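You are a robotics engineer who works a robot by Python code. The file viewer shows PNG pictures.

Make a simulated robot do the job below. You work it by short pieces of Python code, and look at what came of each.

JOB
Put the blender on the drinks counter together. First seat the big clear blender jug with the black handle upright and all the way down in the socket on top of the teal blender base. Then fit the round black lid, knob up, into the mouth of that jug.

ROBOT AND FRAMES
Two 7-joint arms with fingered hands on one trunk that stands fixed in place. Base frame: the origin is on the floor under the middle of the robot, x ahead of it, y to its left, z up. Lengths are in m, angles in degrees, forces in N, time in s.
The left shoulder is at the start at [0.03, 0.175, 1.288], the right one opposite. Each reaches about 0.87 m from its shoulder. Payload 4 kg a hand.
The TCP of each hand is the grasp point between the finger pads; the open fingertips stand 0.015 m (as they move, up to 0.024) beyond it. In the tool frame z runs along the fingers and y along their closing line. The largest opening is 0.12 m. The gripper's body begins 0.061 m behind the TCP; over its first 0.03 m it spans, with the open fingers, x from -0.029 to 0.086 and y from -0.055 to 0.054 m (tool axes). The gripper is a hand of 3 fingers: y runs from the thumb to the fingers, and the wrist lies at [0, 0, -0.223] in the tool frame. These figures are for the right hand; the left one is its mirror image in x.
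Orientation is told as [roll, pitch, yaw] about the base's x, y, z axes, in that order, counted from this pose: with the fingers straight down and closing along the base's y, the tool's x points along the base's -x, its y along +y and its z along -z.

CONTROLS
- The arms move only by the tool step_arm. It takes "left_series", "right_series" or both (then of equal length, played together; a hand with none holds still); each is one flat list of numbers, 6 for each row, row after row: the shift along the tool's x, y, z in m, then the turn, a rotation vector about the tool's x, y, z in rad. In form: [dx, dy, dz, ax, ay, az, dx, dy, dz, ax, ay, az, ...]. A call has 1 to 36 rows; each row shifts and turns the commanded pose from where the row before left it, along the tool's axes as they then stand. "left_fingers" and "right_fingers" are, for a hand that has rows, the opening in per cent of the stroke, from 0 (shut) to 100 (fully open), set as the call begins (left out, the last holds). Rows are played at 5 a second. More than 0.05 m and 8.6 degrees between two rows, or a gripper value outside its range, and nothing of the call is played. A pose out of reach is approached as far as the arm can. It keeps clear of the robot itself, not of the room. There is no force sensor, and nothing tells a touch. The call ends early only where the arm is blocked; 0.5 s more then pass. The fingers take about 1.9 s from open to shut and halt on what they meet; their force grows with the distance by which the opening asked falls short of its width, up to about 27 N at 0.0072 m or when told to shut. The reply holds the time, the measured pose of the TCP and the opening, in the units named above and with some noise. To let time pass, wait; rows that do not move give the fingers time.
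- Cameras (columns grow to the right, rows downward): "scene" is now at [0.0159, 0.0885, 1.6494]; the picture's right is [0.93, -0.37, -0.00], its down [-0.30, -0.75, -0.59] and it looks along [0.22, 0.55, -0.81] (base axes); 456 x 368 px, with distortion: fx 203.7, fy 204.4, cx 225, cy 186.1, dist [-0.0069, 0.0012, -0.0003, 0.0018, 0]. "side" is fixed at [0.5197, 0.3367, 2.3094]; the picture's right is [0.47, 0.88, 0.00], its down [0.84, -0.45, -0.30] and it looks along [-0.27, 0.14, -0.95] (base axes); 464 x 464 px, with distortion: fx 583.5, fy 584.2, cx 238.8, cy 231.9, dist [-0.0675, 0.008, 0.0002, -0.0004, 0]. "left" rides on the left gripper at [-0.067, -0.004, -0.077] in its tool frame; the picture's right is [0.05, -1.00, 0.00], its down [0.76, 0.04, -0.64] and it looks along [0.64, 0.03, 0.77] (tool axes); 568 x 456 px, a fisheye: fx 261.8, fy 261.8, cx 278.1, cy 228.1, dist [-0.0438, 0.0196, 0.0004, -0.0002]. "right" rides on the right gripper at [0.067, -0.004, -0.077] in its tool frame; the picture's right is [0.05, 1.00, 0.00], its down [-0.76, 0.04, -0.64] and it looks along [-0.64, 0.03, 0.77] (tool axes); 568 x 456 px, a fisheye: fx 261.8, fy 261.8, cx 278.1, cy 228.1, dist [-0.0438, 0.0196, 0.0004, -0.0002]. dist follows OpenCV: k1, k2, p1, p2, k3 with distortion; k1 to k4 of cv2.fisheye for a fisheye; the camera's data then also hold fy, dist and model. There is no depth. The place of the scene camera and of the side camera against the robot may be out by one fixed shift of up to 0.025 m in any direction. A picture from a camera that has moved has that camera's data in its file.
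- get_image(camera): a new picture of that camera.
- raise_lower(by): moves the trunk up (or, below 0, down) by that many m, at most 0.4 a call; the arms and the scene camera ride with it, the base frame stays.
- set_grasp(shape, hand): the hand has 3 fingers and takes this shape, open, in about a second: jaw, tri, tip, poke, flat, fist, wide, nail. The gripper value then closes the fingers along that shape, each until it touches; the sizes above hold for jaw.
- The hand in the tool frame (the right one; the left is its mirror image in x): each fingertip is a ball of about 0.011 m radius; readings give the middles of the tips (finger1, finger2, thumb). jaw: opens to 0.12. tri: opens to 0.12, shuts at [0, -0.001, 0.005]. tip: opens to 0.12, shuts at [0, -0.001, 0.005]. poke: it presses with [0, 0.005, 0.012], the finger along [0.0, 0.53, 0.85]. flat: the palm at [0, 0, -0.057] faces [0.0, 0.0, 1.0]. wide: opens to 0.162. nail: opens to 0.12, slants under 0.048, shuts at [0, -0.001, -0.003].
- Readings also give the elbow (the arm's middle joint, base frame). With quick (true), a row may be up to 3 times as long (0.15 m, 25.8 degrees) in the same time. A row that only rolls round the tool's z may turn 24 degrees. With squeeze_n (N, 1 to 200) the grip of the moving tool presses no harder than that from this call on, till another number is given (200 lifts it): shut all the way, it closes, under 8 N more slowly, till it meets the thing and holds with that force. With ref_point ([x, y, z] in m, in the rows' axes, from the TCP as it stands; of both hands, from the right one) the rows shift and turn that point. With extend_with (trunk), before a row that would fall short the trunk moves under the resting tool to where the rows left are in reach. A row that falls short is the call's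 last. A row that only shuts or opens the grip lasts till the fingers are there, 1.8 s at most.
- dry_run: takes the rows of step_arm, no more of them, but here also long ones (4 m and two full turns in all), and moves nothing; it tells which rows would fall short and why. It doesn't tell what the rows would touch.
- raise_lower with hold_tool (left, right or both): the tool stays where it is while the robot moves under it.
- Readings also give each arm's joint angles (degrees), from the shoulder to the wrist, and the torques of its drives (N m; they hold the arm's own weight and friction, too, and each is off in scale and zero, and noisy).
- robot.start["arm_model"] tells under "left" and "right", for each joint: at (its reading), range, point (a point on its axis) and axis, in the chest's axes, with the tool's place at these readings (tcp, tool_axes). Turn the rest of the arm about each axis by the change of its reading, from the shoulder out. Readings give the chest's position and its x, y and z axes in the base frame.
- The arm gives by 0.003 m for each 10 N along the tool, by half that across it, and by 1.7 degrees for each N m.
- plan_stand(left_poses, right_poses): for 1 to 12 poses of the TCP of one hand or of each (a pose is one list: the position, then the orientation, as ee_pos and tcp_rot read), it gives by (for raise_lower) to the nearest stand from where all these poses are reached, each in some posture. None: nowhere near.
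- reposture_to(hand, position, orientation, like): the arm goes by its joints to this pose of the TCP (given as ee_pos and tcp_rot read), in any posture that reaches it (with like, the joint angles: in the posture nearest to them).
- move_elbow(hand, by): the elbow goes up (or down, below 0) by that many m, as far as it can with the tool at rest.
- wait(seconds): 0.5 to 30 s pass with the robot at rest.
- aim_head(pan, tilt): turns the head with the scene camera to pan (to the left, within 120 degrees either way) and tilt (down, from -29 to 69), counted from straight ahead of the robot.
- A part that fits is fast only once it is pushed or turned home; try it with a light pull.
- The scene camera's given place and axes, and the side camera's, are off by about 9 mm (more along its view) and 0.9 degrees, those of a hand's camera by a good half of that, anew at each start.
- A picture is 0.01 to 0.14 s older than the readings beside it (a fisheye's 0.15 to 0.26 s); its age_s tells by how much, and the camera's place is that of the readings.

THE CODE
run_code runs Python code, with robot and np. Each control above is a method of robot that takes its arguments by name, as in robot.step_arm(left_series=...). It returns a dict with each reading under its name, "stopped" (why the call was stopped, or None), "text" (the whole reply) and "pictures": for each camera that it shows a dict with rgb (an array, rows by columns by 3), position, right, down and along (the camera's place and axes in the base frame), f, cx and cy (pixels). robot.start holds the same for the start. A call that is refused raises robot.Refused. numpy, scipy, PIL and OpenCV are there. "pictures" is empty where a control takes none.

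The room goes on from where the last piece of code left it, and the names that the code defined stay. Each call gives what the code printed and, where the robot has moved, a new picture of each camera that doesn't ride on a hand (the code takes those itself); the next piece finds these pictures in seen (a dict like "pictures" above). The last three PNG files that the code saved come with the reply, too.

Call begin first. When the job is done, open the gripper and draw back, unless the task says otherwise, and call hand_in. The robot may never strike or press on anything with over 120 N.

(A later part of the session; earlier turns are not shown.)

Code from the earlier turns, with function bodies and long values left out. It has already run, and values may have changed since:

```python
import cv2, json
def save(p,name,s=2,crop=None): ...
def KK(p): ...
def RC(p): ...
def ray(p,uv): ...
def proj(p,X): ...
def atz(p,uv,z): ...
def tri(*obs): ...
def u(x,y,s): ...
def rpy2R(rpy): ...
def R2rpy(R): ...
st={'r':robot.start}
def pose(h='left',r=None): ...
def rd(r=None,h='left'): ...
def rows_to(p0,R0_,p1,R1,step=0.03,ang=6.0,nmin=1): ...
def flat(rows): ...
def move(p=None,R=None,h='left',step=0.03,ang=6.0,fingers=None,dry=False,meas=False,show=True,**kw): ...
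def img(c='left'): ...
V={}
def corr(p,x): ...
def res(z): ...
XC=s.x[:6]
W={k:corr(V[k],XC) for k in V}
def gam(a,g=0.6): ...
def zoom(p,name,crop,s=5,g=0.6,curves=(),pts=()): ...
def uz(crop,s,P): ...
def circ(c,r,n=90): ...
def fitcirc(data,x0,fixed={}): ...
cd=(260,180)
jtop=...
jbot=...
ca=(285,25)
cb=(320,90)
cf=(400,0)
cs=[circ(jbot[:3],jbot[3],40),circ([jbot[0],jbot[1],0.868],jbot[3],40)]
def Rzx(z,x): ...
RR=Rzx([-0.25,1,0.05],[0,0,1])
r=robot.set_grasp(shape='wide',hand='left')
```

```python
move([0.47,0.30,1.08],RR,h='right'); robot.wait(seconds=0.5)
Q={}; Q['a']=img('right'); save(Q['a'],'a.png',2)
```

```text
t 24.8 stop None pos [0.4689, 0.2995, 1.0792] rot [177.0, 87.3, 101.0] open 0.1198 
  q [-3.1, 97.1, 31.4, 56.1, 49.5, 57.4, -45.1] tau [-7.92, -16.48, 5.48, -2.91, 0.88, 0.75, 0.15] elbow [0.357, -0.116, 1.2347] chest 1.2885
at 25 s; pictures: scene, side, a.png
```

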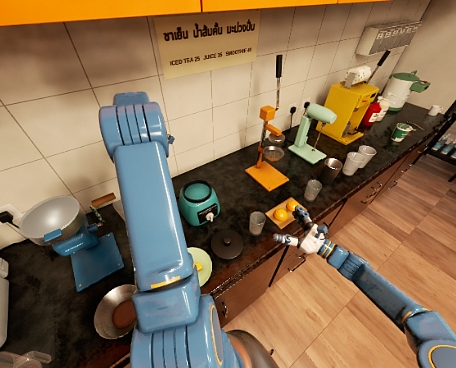

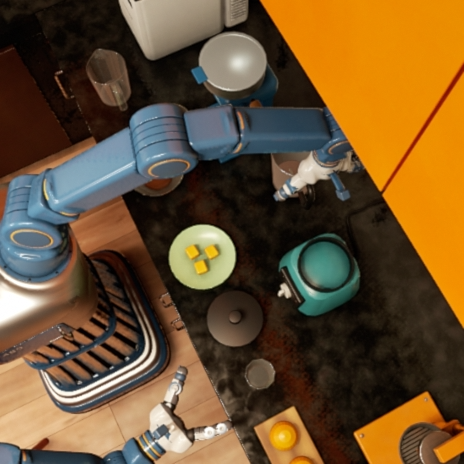

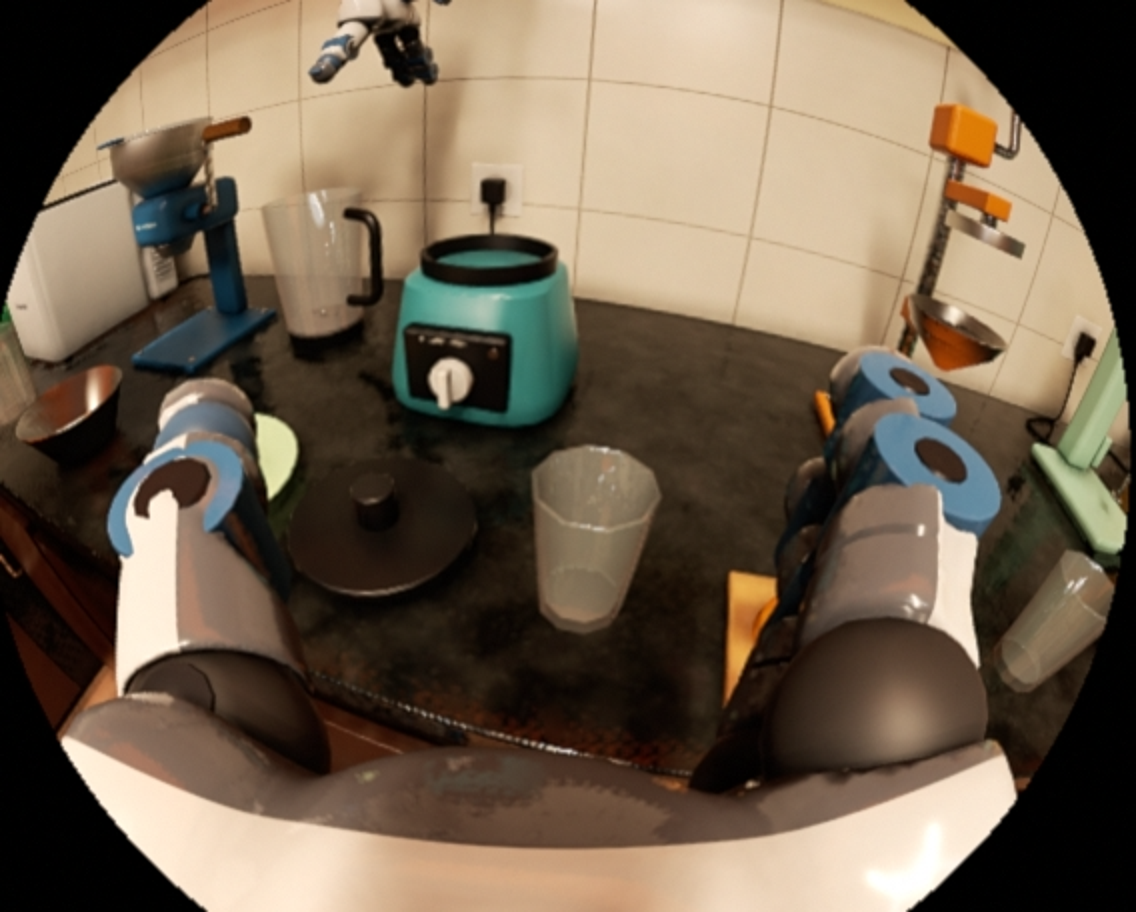

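```python
RR=Rzx([-0.38,1,0.38],[0,0,1])
d=move([0.45,0.30,1.08],RR,h='right',dry=True)
if 'every row' in d['text']: move([0.45,0.30,1.08],RR,h='right')
d=move([0.14,0.77,1.13],[0,0,40],dry=True)
if 'every row' in d['text']: move([0.14,0.77,1.13],[0,0,40],step=0.02)
robot.wait(seconds=0.5)
Q['b']=img('right'); save(Q['b'],'a.png',2)
zoom(Q['b'],'b.png',(80,30,300,260),4.5,0.8)
V['g']=img(); W['g']=corr(V['g'],XC)
zoom(W['g'],'c.png',(0,0,568,456),2,0.8,curves=[circ(jtop[:3],jtop[3]),circ(jbot[:3],jbot[3])])
```

```text
every row is in reach
right fingertips at the last pose, as now bent (base frame): [[0.514, 0.325, 1.096], [0.511, 0.334, 1.068], [0.38, 0.277, 1.082]]
t 26.5 stop None pos [0.4496, 0.3014, 1.0792] rot [-179.8, 70.7, 110.7] open 0.1198 
  q [-6.7, 111.9, 36.2, 34.6, 49.3, 79.0, -41.4] tau [-6.59, -17.35, 4.59, -2.39, 0.92, 0.66, 0.2] elbow [0.326, -0.0716, 1.164] chest 1.2885
every row is in reach
left fingertips at the last pose, as now bent (base frame): [[0.093, 0.849, 1.141], [0.07, 0.83, 1.141], [0.199, 0.699, 1.144]]
t 28.4 stop None pos [0.1393, 0.7701, 1.1304] rot [-0.1, -0.1, 39.9] open 0.1614 
  q [68.5, 40.7, -22.2, 51.6, 12.9, 69.9, 44.4] tau [-2.31, -22.13, -0.53, -5.15, 0.04, -0.07, -0.09] elbow [0.1066, 0.4704, 1.4281] chest 1.2885
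at 29 s; pictures: scene, side, a.png, b.png, c.png
```

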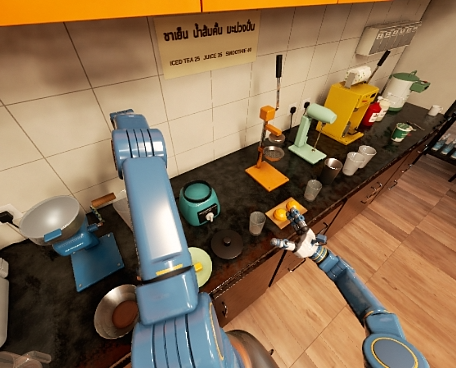

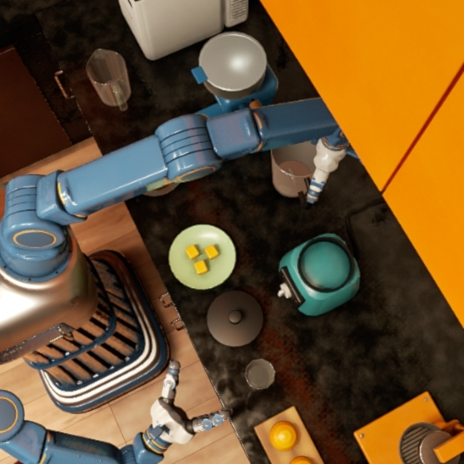

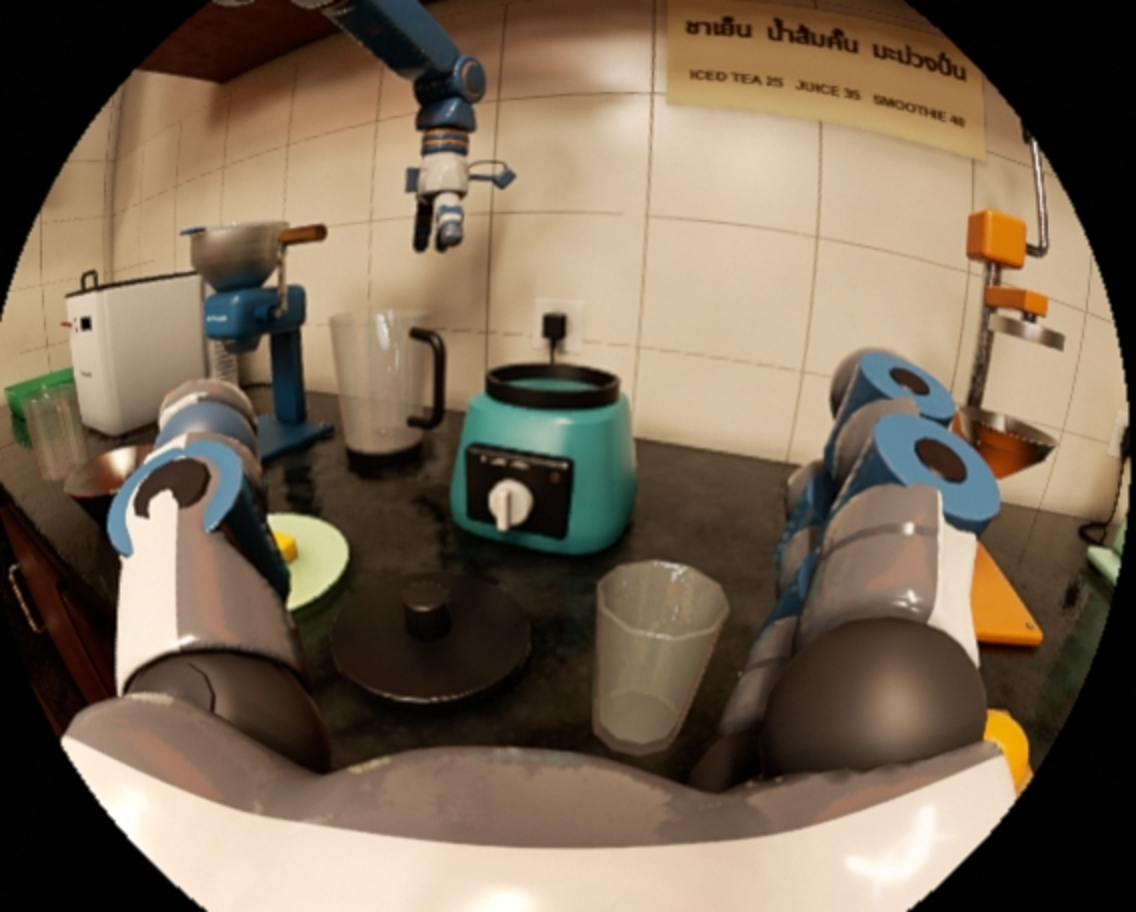

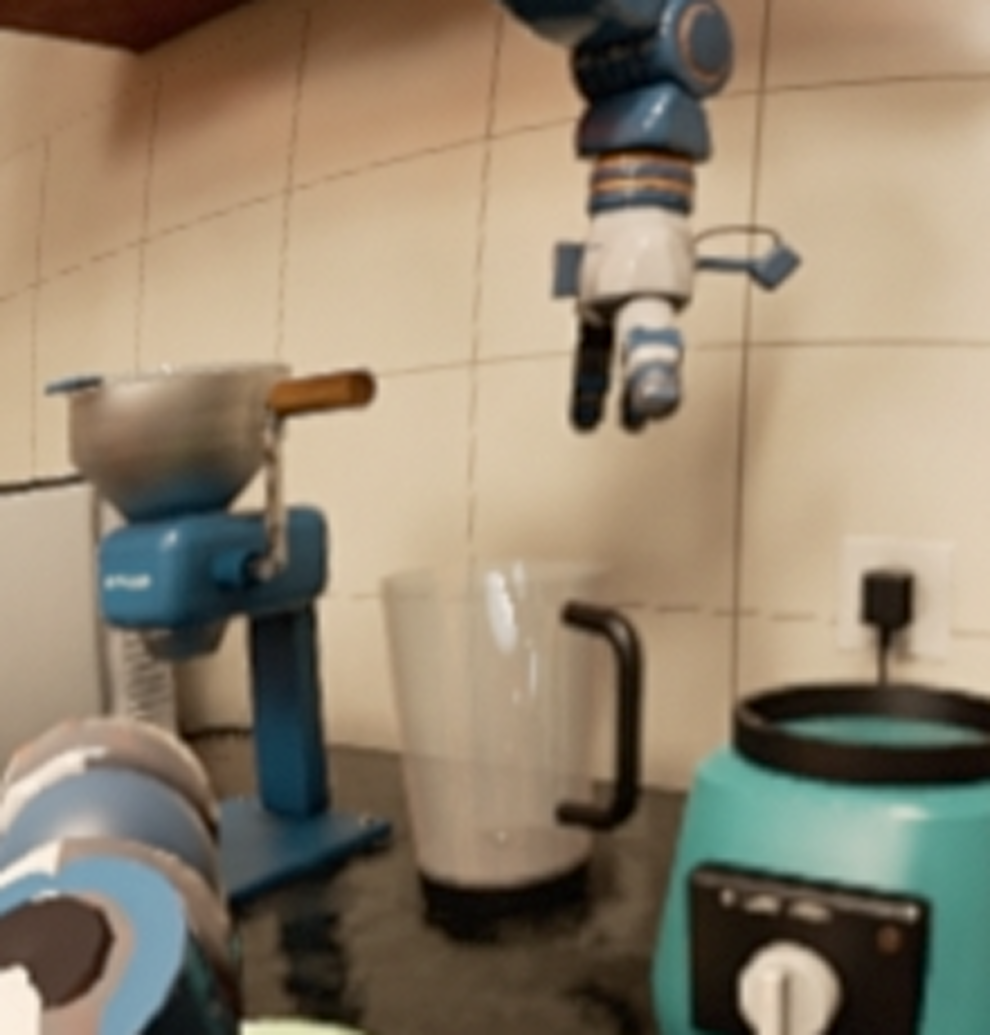

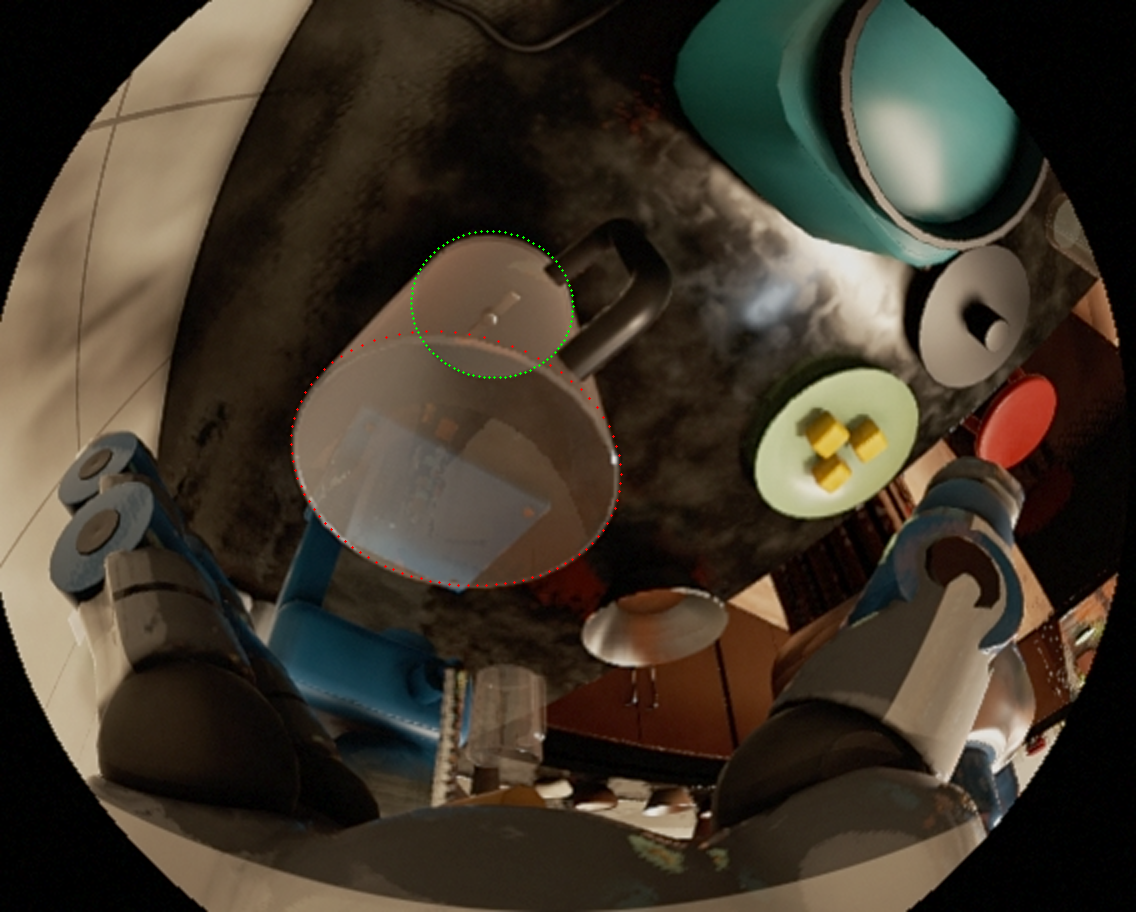

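```python
move([0.18,0.70,1.17],[0,0,0])
move([0.33,0.47,1.15],[0,0,-58]); robot.wait(seconds=0.5)
Q['c']=img('right'); save(Q['c'],'a.png',2)
def fing(v,h='left',n=1,**kw):
    a={h+'_series':[0.]*(6*n),h+'_fingers':v}; a.update(kw)
    r_=robot.step_arm(**a); st['r']=r_; rd(r_,h); print('  tips',r_[h+'_fingertips']); return r_
fing(83); robot.wait(seconds=0.5)
Q['d']=img('right'); 
def toolpts(P,h='left'):
    p,R=pose(h); return p+np.array(P)@R.T
grid=[[0,y,z] for y in np.arange(-0.1,0.101,0.01) for z in np.arange(-0.08,0.021,0.01)]
rim=[[0,s_*(0.068-0.076*(z+0.02)),z] for s_ in (-1,1) for z in np.arange(-0.02,0.05,0.002)]
zoom(Q['d'],'b.png',(120,20,330,200),5,0.8,curves=[toolpts(grid),toolpts(rim),toolpts(st['r']['left_fingertips'])])
```

```text
t 30.7 stop None pos [0.1799, 0.6991, 1.1726] rot [0.1, 0.0, 0.1] open 0.1614 
  q [60.6, 25.2, -17.0, 74.0, 2.1, 62.2, 14.6] tau [-2.12, -19.58, -0.18, -5.49, 0.03, 0.08, -0.04] elbow [0.1077, 0.4181, 1.5054] chest 1.2885
t 33.2 stop None pos [0.3296, 0.4682, 1.1499] rot [-0.1, 0.3, -58.2] open 0.1614 
  q [38.8, 13.0, -0.8, 109.7, -21.6, 46.3, 5.9] tau [-2.7, -14.36, 2.04, -4.57, 0.17, 0.04, -0.05] elbow [0.1164, 0.3495, 1.5608] chest 1.2871
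t 35.0 stop None pos [0.3297, 0.4684, 1.1499] rot [-0.1, 0.3, -58.2] open 0.1237 
  q [38.8, 13.0, -0.8, 109.6, -21.5, 46.3, 5.8] tau [-2.91, -14.07, 2.48, -4.58, 0.07, 0.01, -0.05] elbow [0.114, 0.3468, 1.5611] chest 1.2871
  tips [[-0.0149, 0.0769, 0.0007], [0.0142, 0.0768, 0.0017], [0.0003, -0.0763, -0.0014]]
at 36 s; pictures: scene, side, a.png, b.png
```

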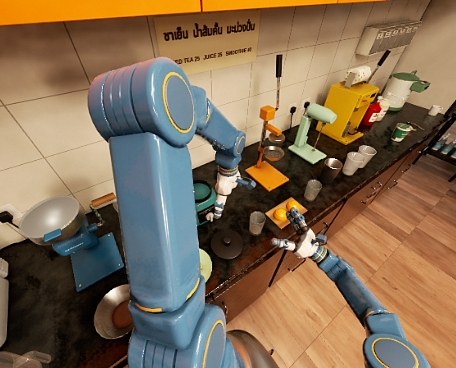

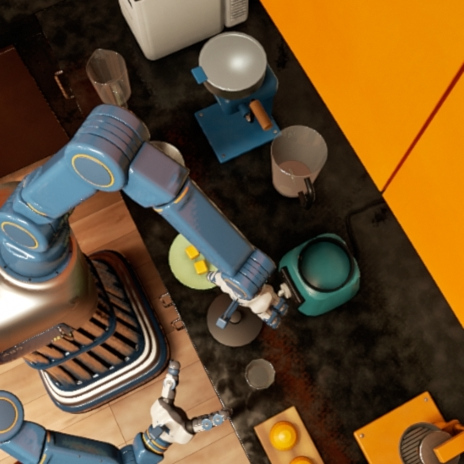

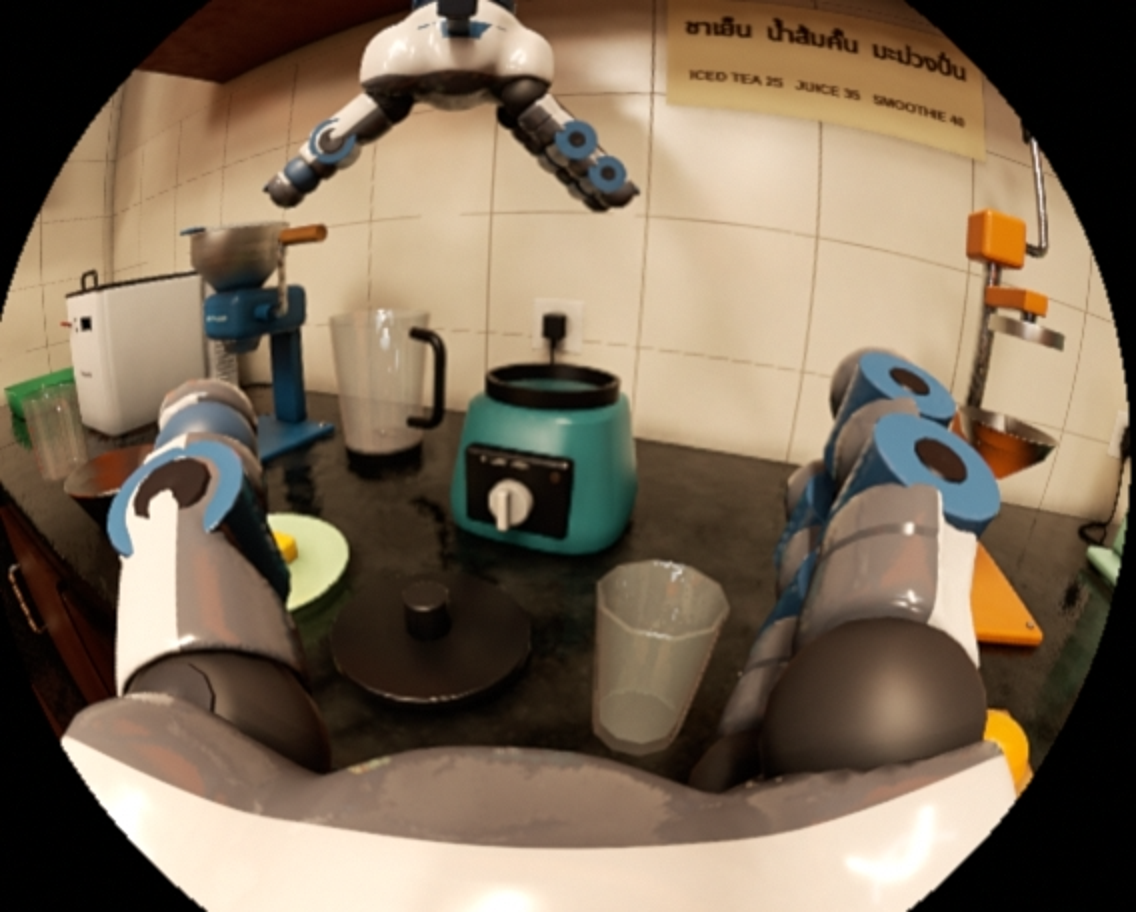

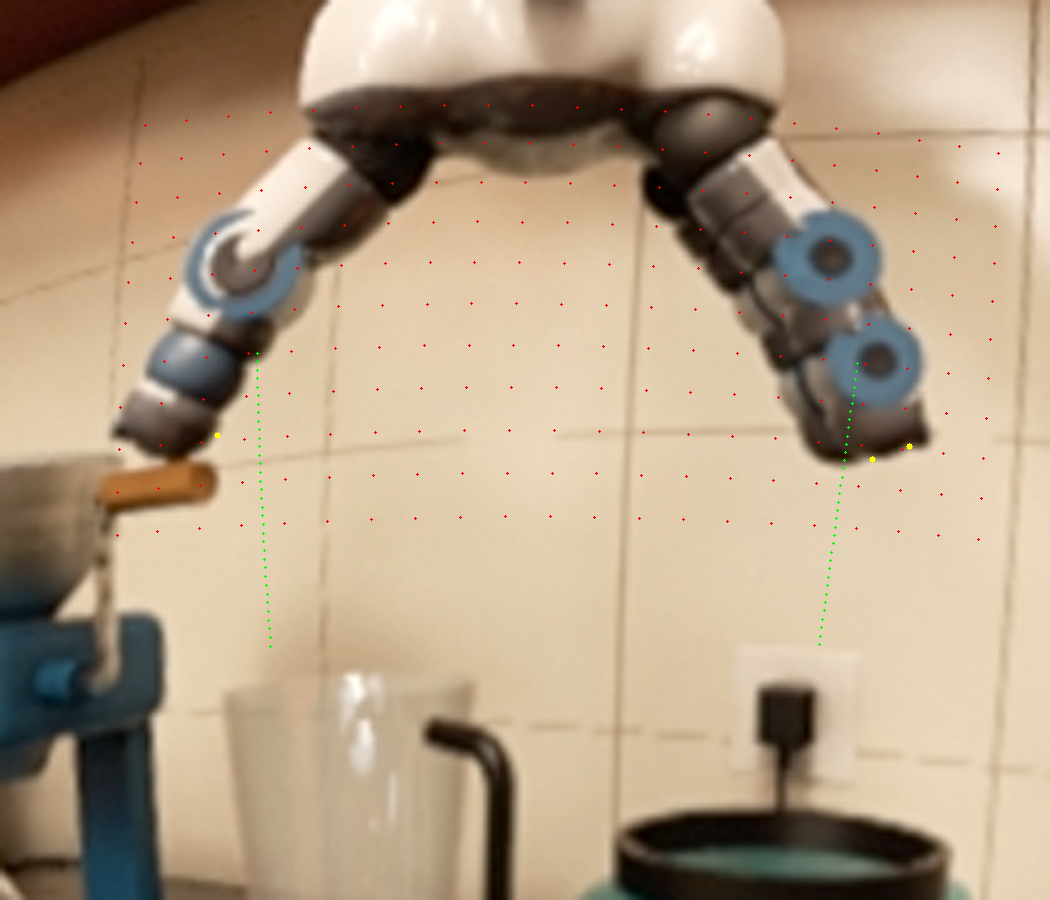

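```python
fing(100)
move([0.20,0.70,1.17],[0,0,0],show=False)
move([0.14,0.77,1.11],[0,0,40],step=0.02,show=False)
move([0.095,0.765,1.08],[0,0,40],step=0.012); robot.wait(seconds=0.5)
def limg(k):
    V[k]=img(); W[k]=corr(V[k],XC); return W[k]
limg('h'); zoom(W['h'],'a.png',(110,90,400,340),3.6,0.8,curves=[circ(jtop[:3],jtop[3]),circ(jbot[:3],jbot[3])])
Q['e']=img('right'); zoom(Q['e'],'b.png',(80,30,300,260),4.5,0.8)
```

```text
t 36.3 stop None pos [0.3297, 0.4684, 1.1499] rot [-0.1, 0.3, -58.2] open 0.1606 
  q [38.8, 13.0, -0.8, 109.7, -21.5, 46.3, 5.8] tau [-2.84, -14.24, 2.45, -4.31, 0.05, 0.02, 0.01] elbow [0.114, 0.3468, 1.5611] chest 1.2871
  tips [[-0.0149, 0.0898, -0.0084], [0.0144, 0.0905, -0.0086], [0.0001, -0.0879, -0.0104]]
t 42.1 stop None pos [0.0949, 0.7655, 1.0803] rot [-0.1, 0.0, 39.7] open 0.1606 
  q [73.2, 41.9, -20.4, 58.3, 13.9, 61.9, 39.0] tau [-1.25, -22.0, -1.26, -5.64, 0.06, -0.02, 0.0] elbow [0.089, 0.4774, 1.4161] chest 1.2871
at 43 s; pictures: scene, side, a.png, b.png
```

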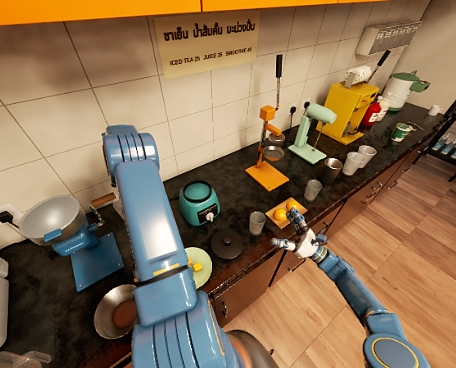

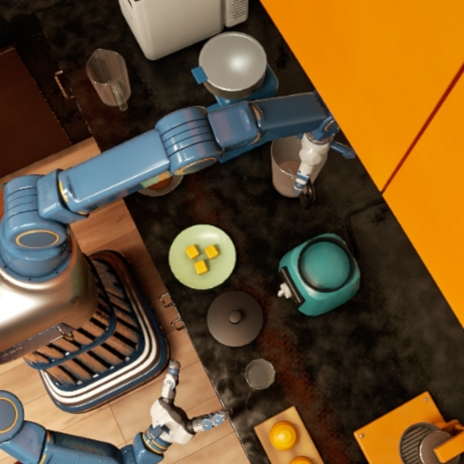

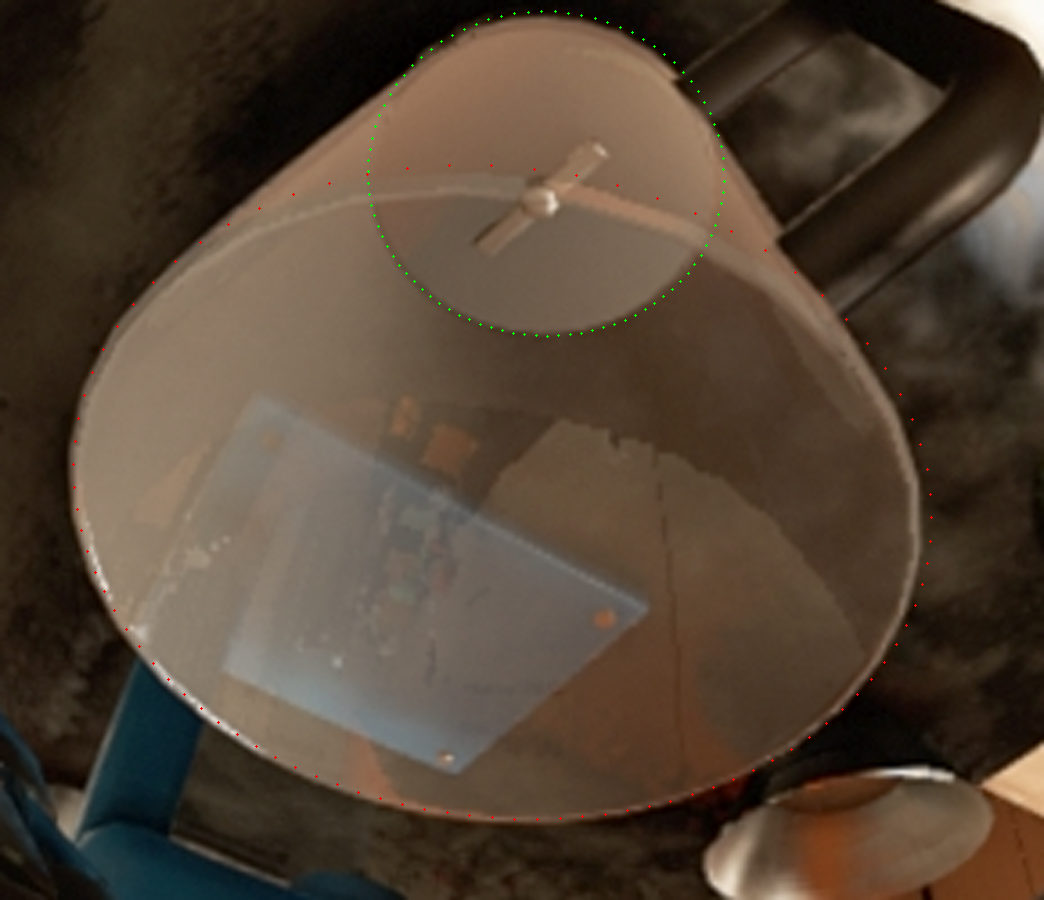

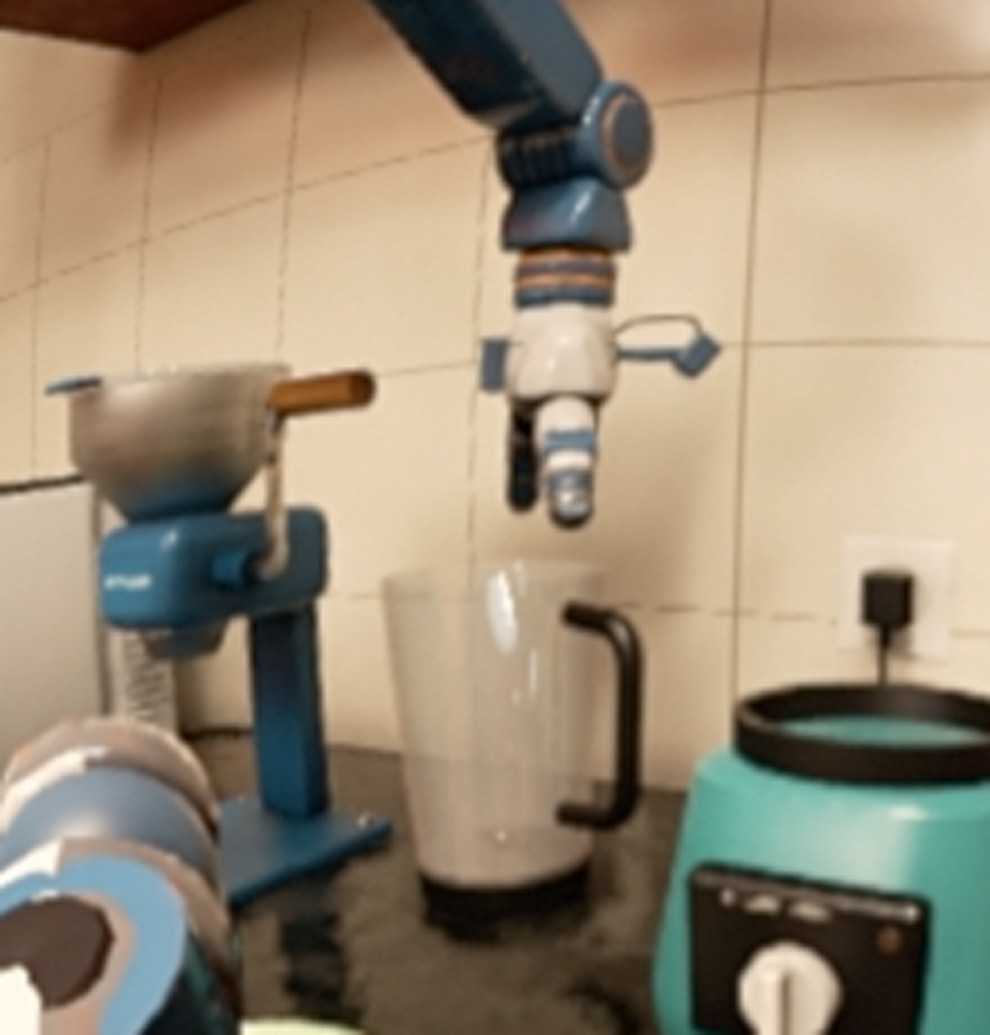

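```python
cf=(175,105);cd=(260,180);cb=(150,235);ch=(110,90)
D_top=[(W['f'],uz(cf,5.5,[(370,478),(500,498),(620,550),(715,650),(742,760),(700,875),(570,968),(420,997),(270,972),(140,895),(65,790),(52,700),(110,580),(230,505)])),
 (W['d'],uz(cd,6,[(620,492),(740,512),(820,580),(836,630),(480,512),(350,570),(260,660),(240,730),(300,810),(480,857),(620,835)])),
 (W['b'],uz(cb,8,[(250,646),(400,665),(560,720),(660,800),(682,860),(600,915),(480,927),(320,900),(170,830),(95,740),(140,668)])),
 (W['h'],uz(ch,3.6,[(450,174),(580,183),(700,228),(820,305),(900,415),(922,520),(895,650),(790,755),(660,807),(520,823),(370,800),(230,737),(125,640),(72,500),(88,380),(160,280),(290,202)]))]
jtop=fitcirc(D_top,jtop)
move([jtop[0],jtop[1],1.074],[0,0,40],step=0.008); robot.wait(seconds=0.5)
limg('i'); zoom(W['i'],'a.png',(0,0,568,456),2,0.8,curves=[circ(jtop[:3],jtop[3]),circ(jbot[:3],jbot[3]),toolpts(st['r']['left_fingertips'])])
Q['e']=img('right'); zoom(Q['e'],'b.png',(80,30,300,260),4.5,0.8)
```

```text
circle [0.0573 0.7569 1.0586 0.0682] rms px 0.83
t 44.1 stop None pos [0.0578, 0.7555, 1.0759] rot [0.0, 0.0, 39.8] open 0.1606 
  q [76.3, 39.7, -20.1, 63.7, 14.8, 58.7, 34.5] tau [-1.1, -21.46, -0.86, -5.22, 0.05, 0.06, -0.03] elbow [0.0763, 0.4739, 1.4268] chest 1.2871
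at 45 s; pictures: scene, side, a.png, b.png
```

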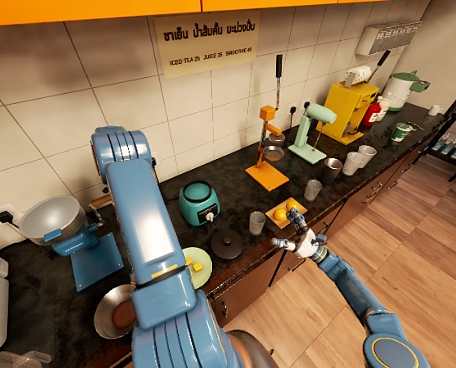

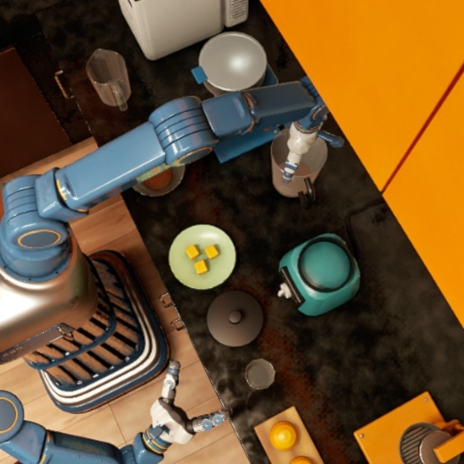

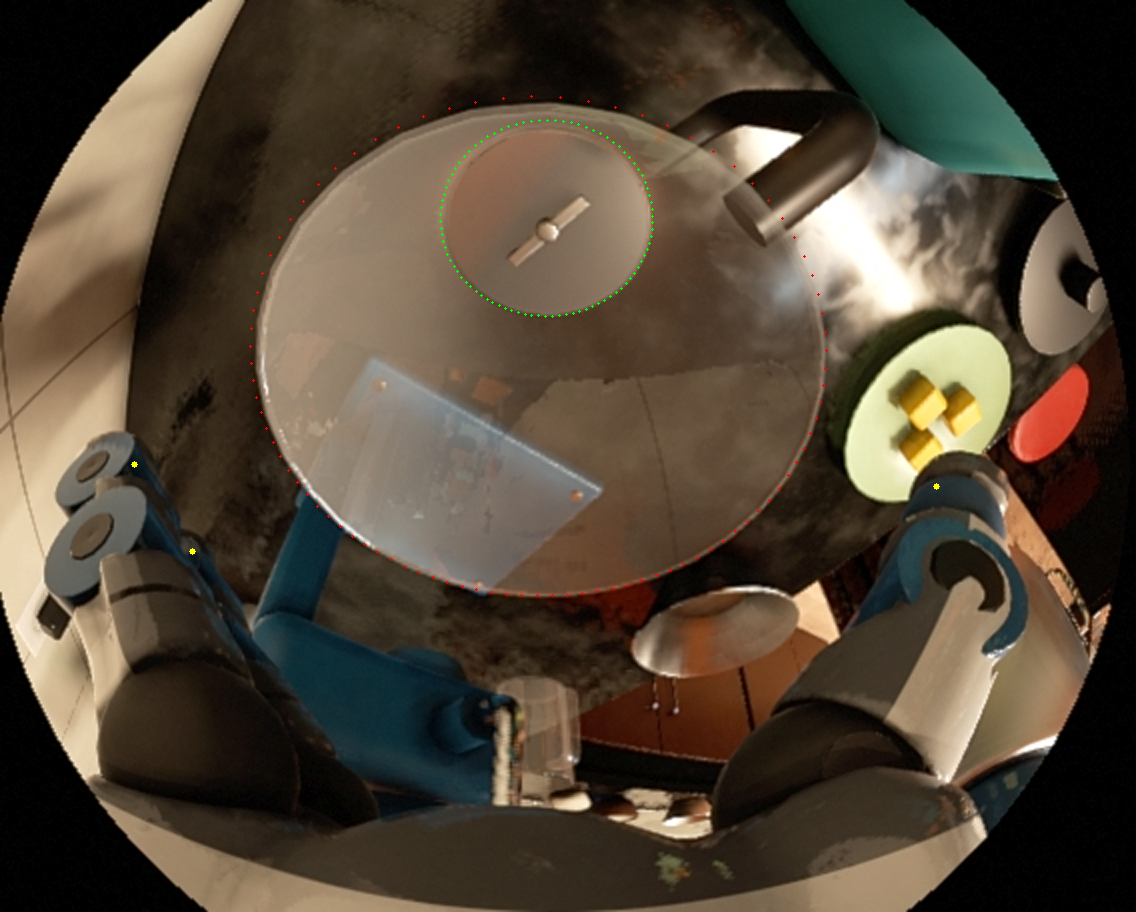

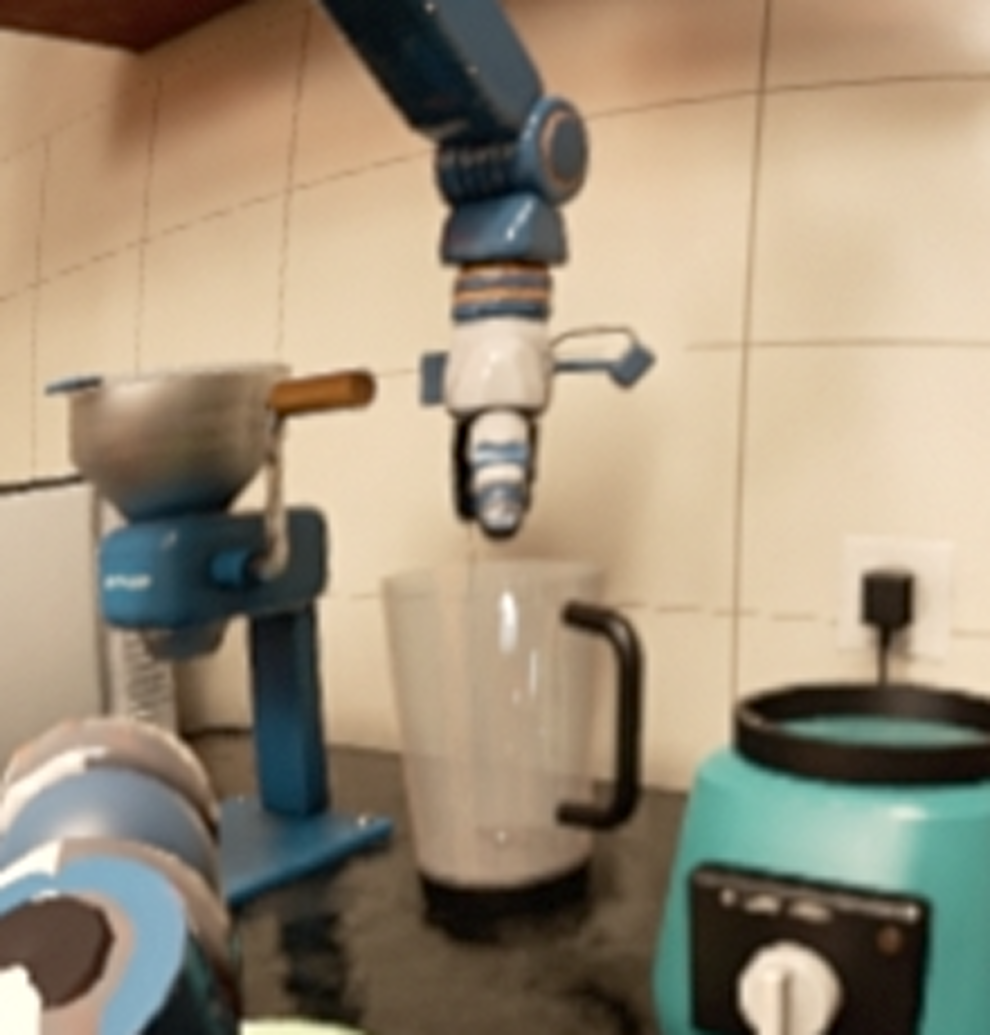

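```python
move([jtop[0],jtop[1],1.045],[0,0,40],step=0.006); robot.wait(seconds=0.5)
limg('j'); zoom(W['j'],'a.png',(0,0,568,456),2,0.8,curves=[circ(jtop[:3],jtop[3]),circ(jbot[:3],jbot[3]),toolpts(st['r']['left_fingertips'])])
fing(0,squeeze_n=7); r=robot.wait(seconds=1); st['r']=r; rd(); print(r['left_fingertips'])
fing(0,squeeze_n=200); r=robot.wait(seconds=1); st['r']=r; rd(); print(r['left_fingertips'])
limg('k'); zoom(W['k'],'b.png',(0,0,568,456),2,0.8,curves=[circ(jtop[:3],jtop[3]),circ(jbot[:3],jbot[3]),toolpts(st['r']['left_fingertips'])])
Q['e']=img('right'); zoom(Q['e'],'c.png',(80,30,300,260),4.5,0.8)
```

```text
t 46.0 stop None pos [0.0569, 0.7562, 1.0445] rot [0.0, 0.0, 39.8] open 0.1606 
  q [76.8, 42.7, -19.6, 63.6, 15.5, 55.9, 34.1] tau [-1.04, -22.72, -0.93, -4.67, 0.09, 0.01, -0.07] elbow [0.0748, 0.4831, 1.4104] chest 1.2871
t 48.2 stop None pos [0.0577, 0.7562, 1.0472] rot [0.1, 0.2, 39.8] open 0.1358 
  q [76.8, 42.6, -19.7, 63.6, 15.5, 55.9, 34.2] tau [-1.34, -21.39, -0.7, -4.49, 0.04, -0.08, -0.02] elbow [0.0769, 0.4831, 1.41] chest 1.2872
  tips [[-0.0144, 0.0768, 0.0009], [0.0151, 0.0796, 0.0007], [-0.0005, -0.0798, -0.001]]
t 49.2 stop None pos [0.0576, 0.7563, 1.0475] rot [0.0, 0.2, 39.8] open 0.1353 
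  q [76.8, 42.6, -19.7, 63.5, 15.5, 56.1, 34.2] tau [-1.3, -20.28, -0.6, -4.14, 0.14, 0.09, -0.09] elbow [0.0741, 0.4805, 1.4106] chest 1.2872
[[-0.0149, 0.076, 0.0008], [0.0156, 0.0781, 0.0003], [-0.0005, -0.0798, -0.001]]
t 49.6 stop None pos [0.0576, 0.7563, 1.0475] rot [0.1, 0.2, 39.8] open 0.1353 
  q [76.8, 42.6, -19.7, 63.5, 15.5, 56.1, 34.2] tau [-1.18, -20.03, -0.19, -4.01, 0.18, 0.21, -0.09] elbow [0.0741, 0.4805, 1.4106] chest 1.2872
  tips [[-0.0149, 0.076, 0.0008], [0.0156, 0.0781, 0.0003], [-0.0005, -0.0798, -0.001]]
t 50.6 stop None pos [0.0577, 0.7557, 1.0476] rot [-0.1, -0.1, 39.9] open 0.1287 
  q [76.9, 42.6, -19.6, 63.3, 15.6, 56.4, 34.1] tau [-1.17, -19.51, -0.32, -3.94, 0.06, 0.07, -0.09] elbow [0.0741, 0.4805, 1.4106] chest 1.2872
[[-0.0149, 0.0751, 0.0013], [0.0142, 0.0764, 0.0007], [-0.0003, -0.0804, -0.0028]]
at 51 s; pictures: scene, side, a.png, b.png, c.png
```

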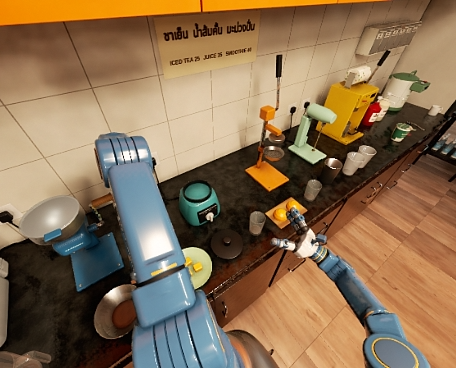

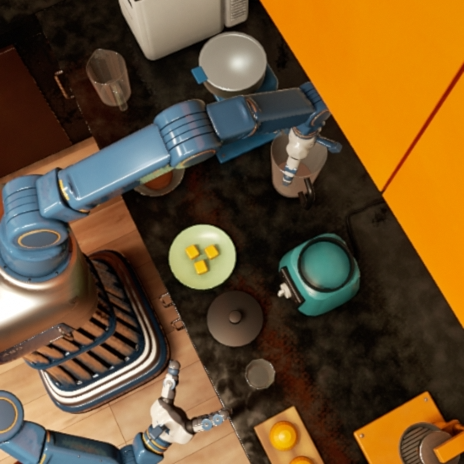

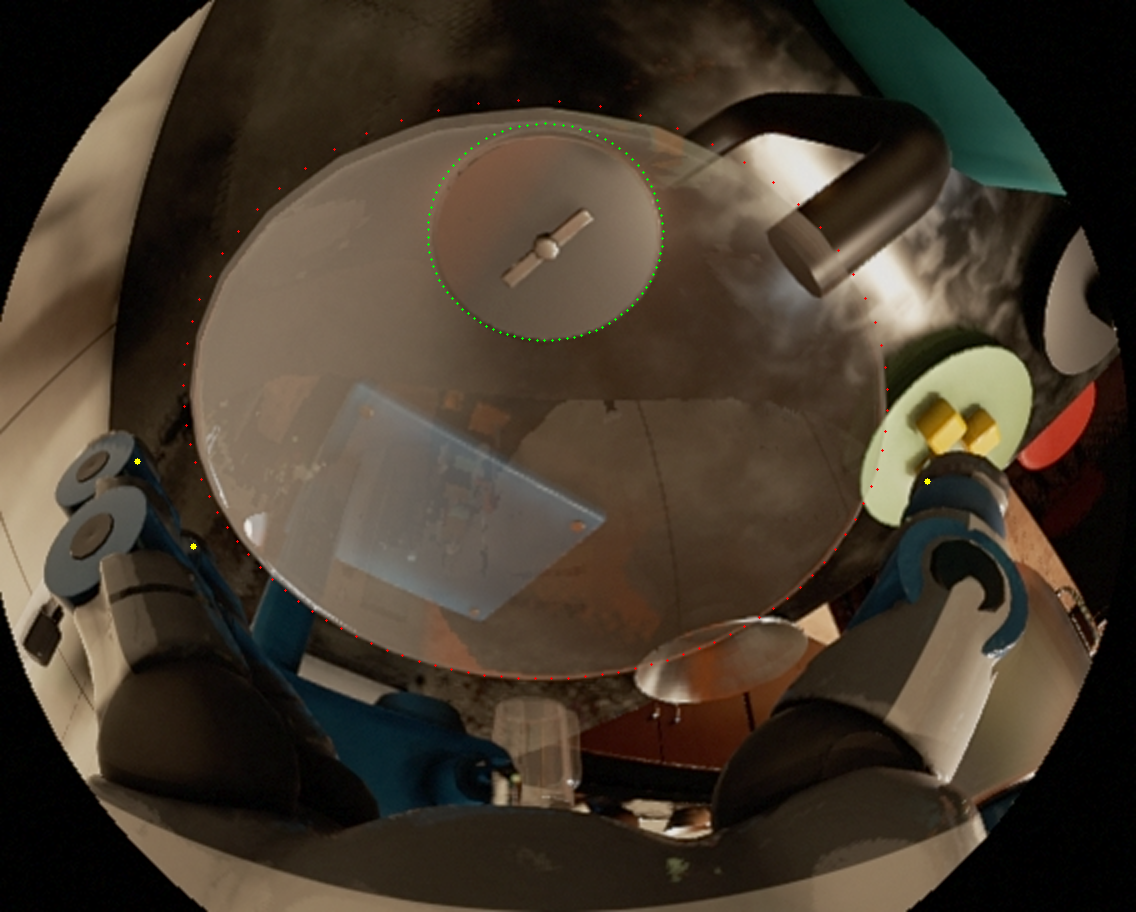

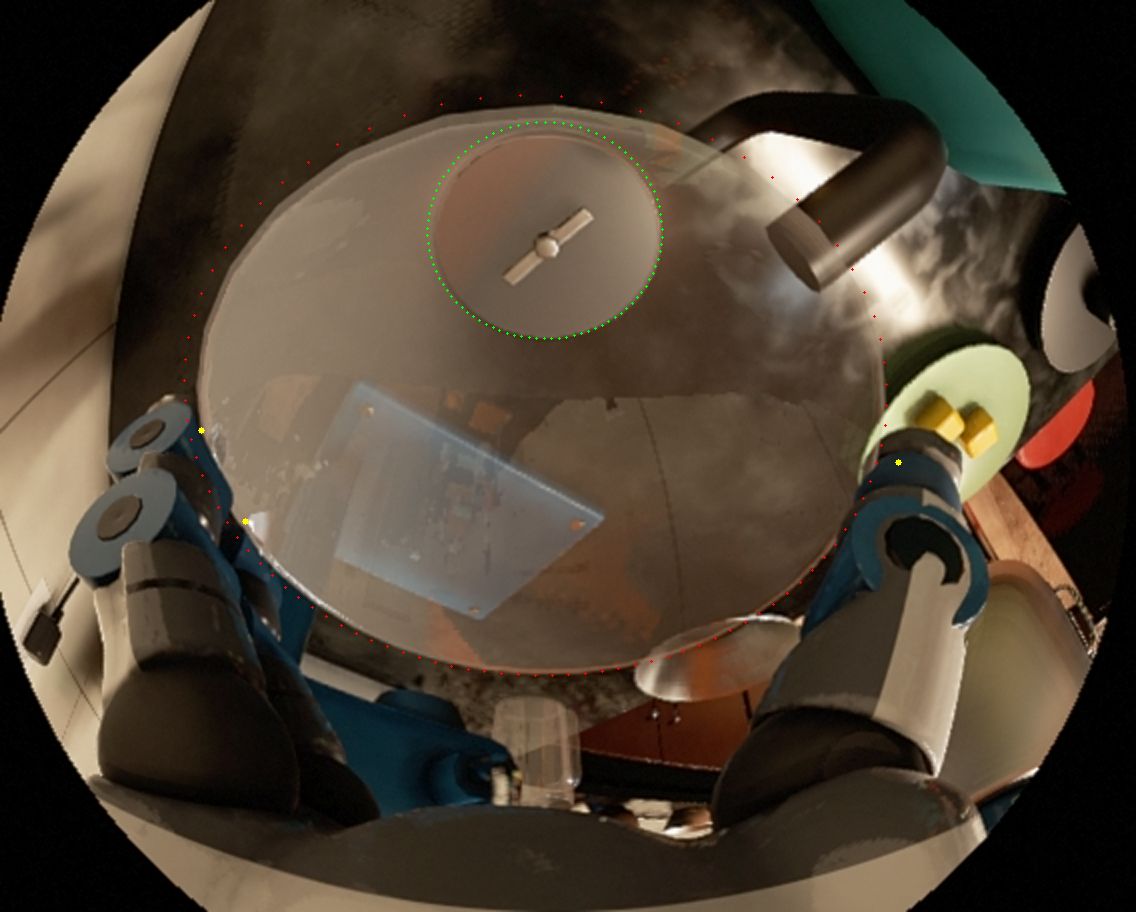

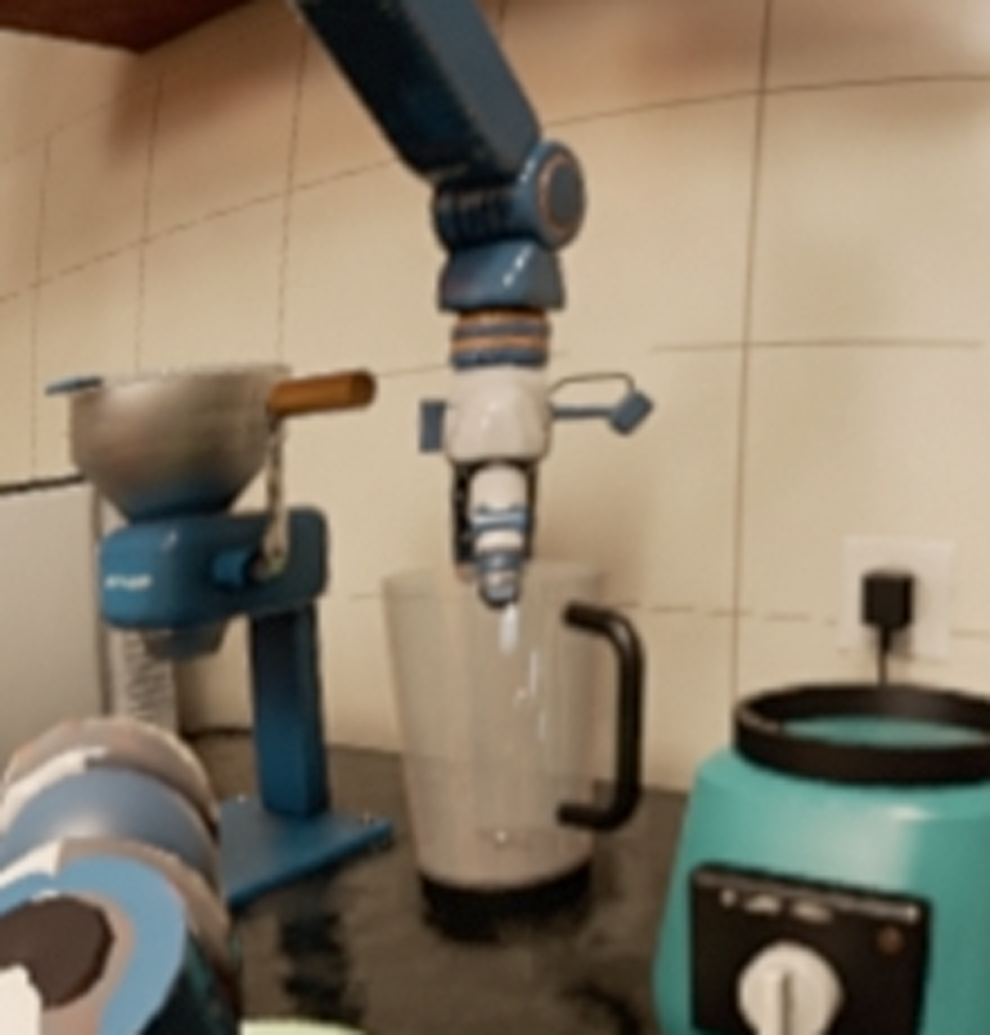

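```python
P_grip=pose()[0].copy()
move([jtop[0],jtop[1],1.062],[0,0,40],step=0.004); r=robot.wait(seconds=1); st['r']=r; rd(); print(r['left_fingertips'])
limg('l'); 
r=robot.wait(seconds=4); st['r']=r; rd(); print(r['left_fingertips'])
limg('m')
def blend(a,b): 
    A=cv2.cvtColor(gam(a['rgb'],.7),cv2.COLOR_RGB2GRAY); B=cv2.cvtColor(gam(b['rgb'],.7),cv2.COLOR_RGB2GRAY)
    return np.dstack([A,B,B])
save(blend(V['k'],V['m']),'a.png',2); save(blend(V['l'],V['m']),'b.png',2)
Q['e']=img('right'); zoom(Q['e'],'c.png',(80,30,300,260),4.5,0.8)
```

```text
t 51.9 stop None pos [0.0577, 0.7562, 1.0643] rot [-0.1, -0.1, 39.9] open 0.1196 
  q [76.6, 41.0, -20.0, 63.3, 15.2, 57.9, 34.3] tau [-1.47, -20.76, -0.86, -4.26, 0.06, 0.24, -0.08] elbow [0.0752, 0.4772, 1.4205] chest 1.2872
t 52.9 stop None pos [0.0578, 0.7559, 1.0643] rot [-0.2, 0.0, 39.9] open 0.1191 
  q [76.7, 41.1, -19.9, 63.1, 15.3, 58.1, 34.2] tau [-0.94, -19.79, -0.64, -4.38, 0.12, 0.15, -0.11] elbow [0.0776, 0.4795, 1.4218] chest 1.2872
[[-0.0145, 0.0667, 0.0067], [0.0156, 0.0678, 0.0055], [-0.0002, -0.0701, 0.0044]]
t 56.9 stop None pos [0.0578, 0.7559, 1.0643] rot [-0.4, 0.2, 39.8] open 0.1186 
  q [76.7, 41.1, -19.9, 63.1, 15.3, 58.1, 34.2] tau [-1.0, -19.91, -0.52, -4.37, 0.1, 0.04, -0.09] elbow [0.0776, 0.4795, 1.4218] chest 1.2872
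[[-0.0145, 0.0667, 0.0067], [0.0156, 0.0678, 0.0055], [-0.0002, -0.0701, 0.0044]]
at 57 s; pictures: scene, side, a.png, b.png, c.png
```

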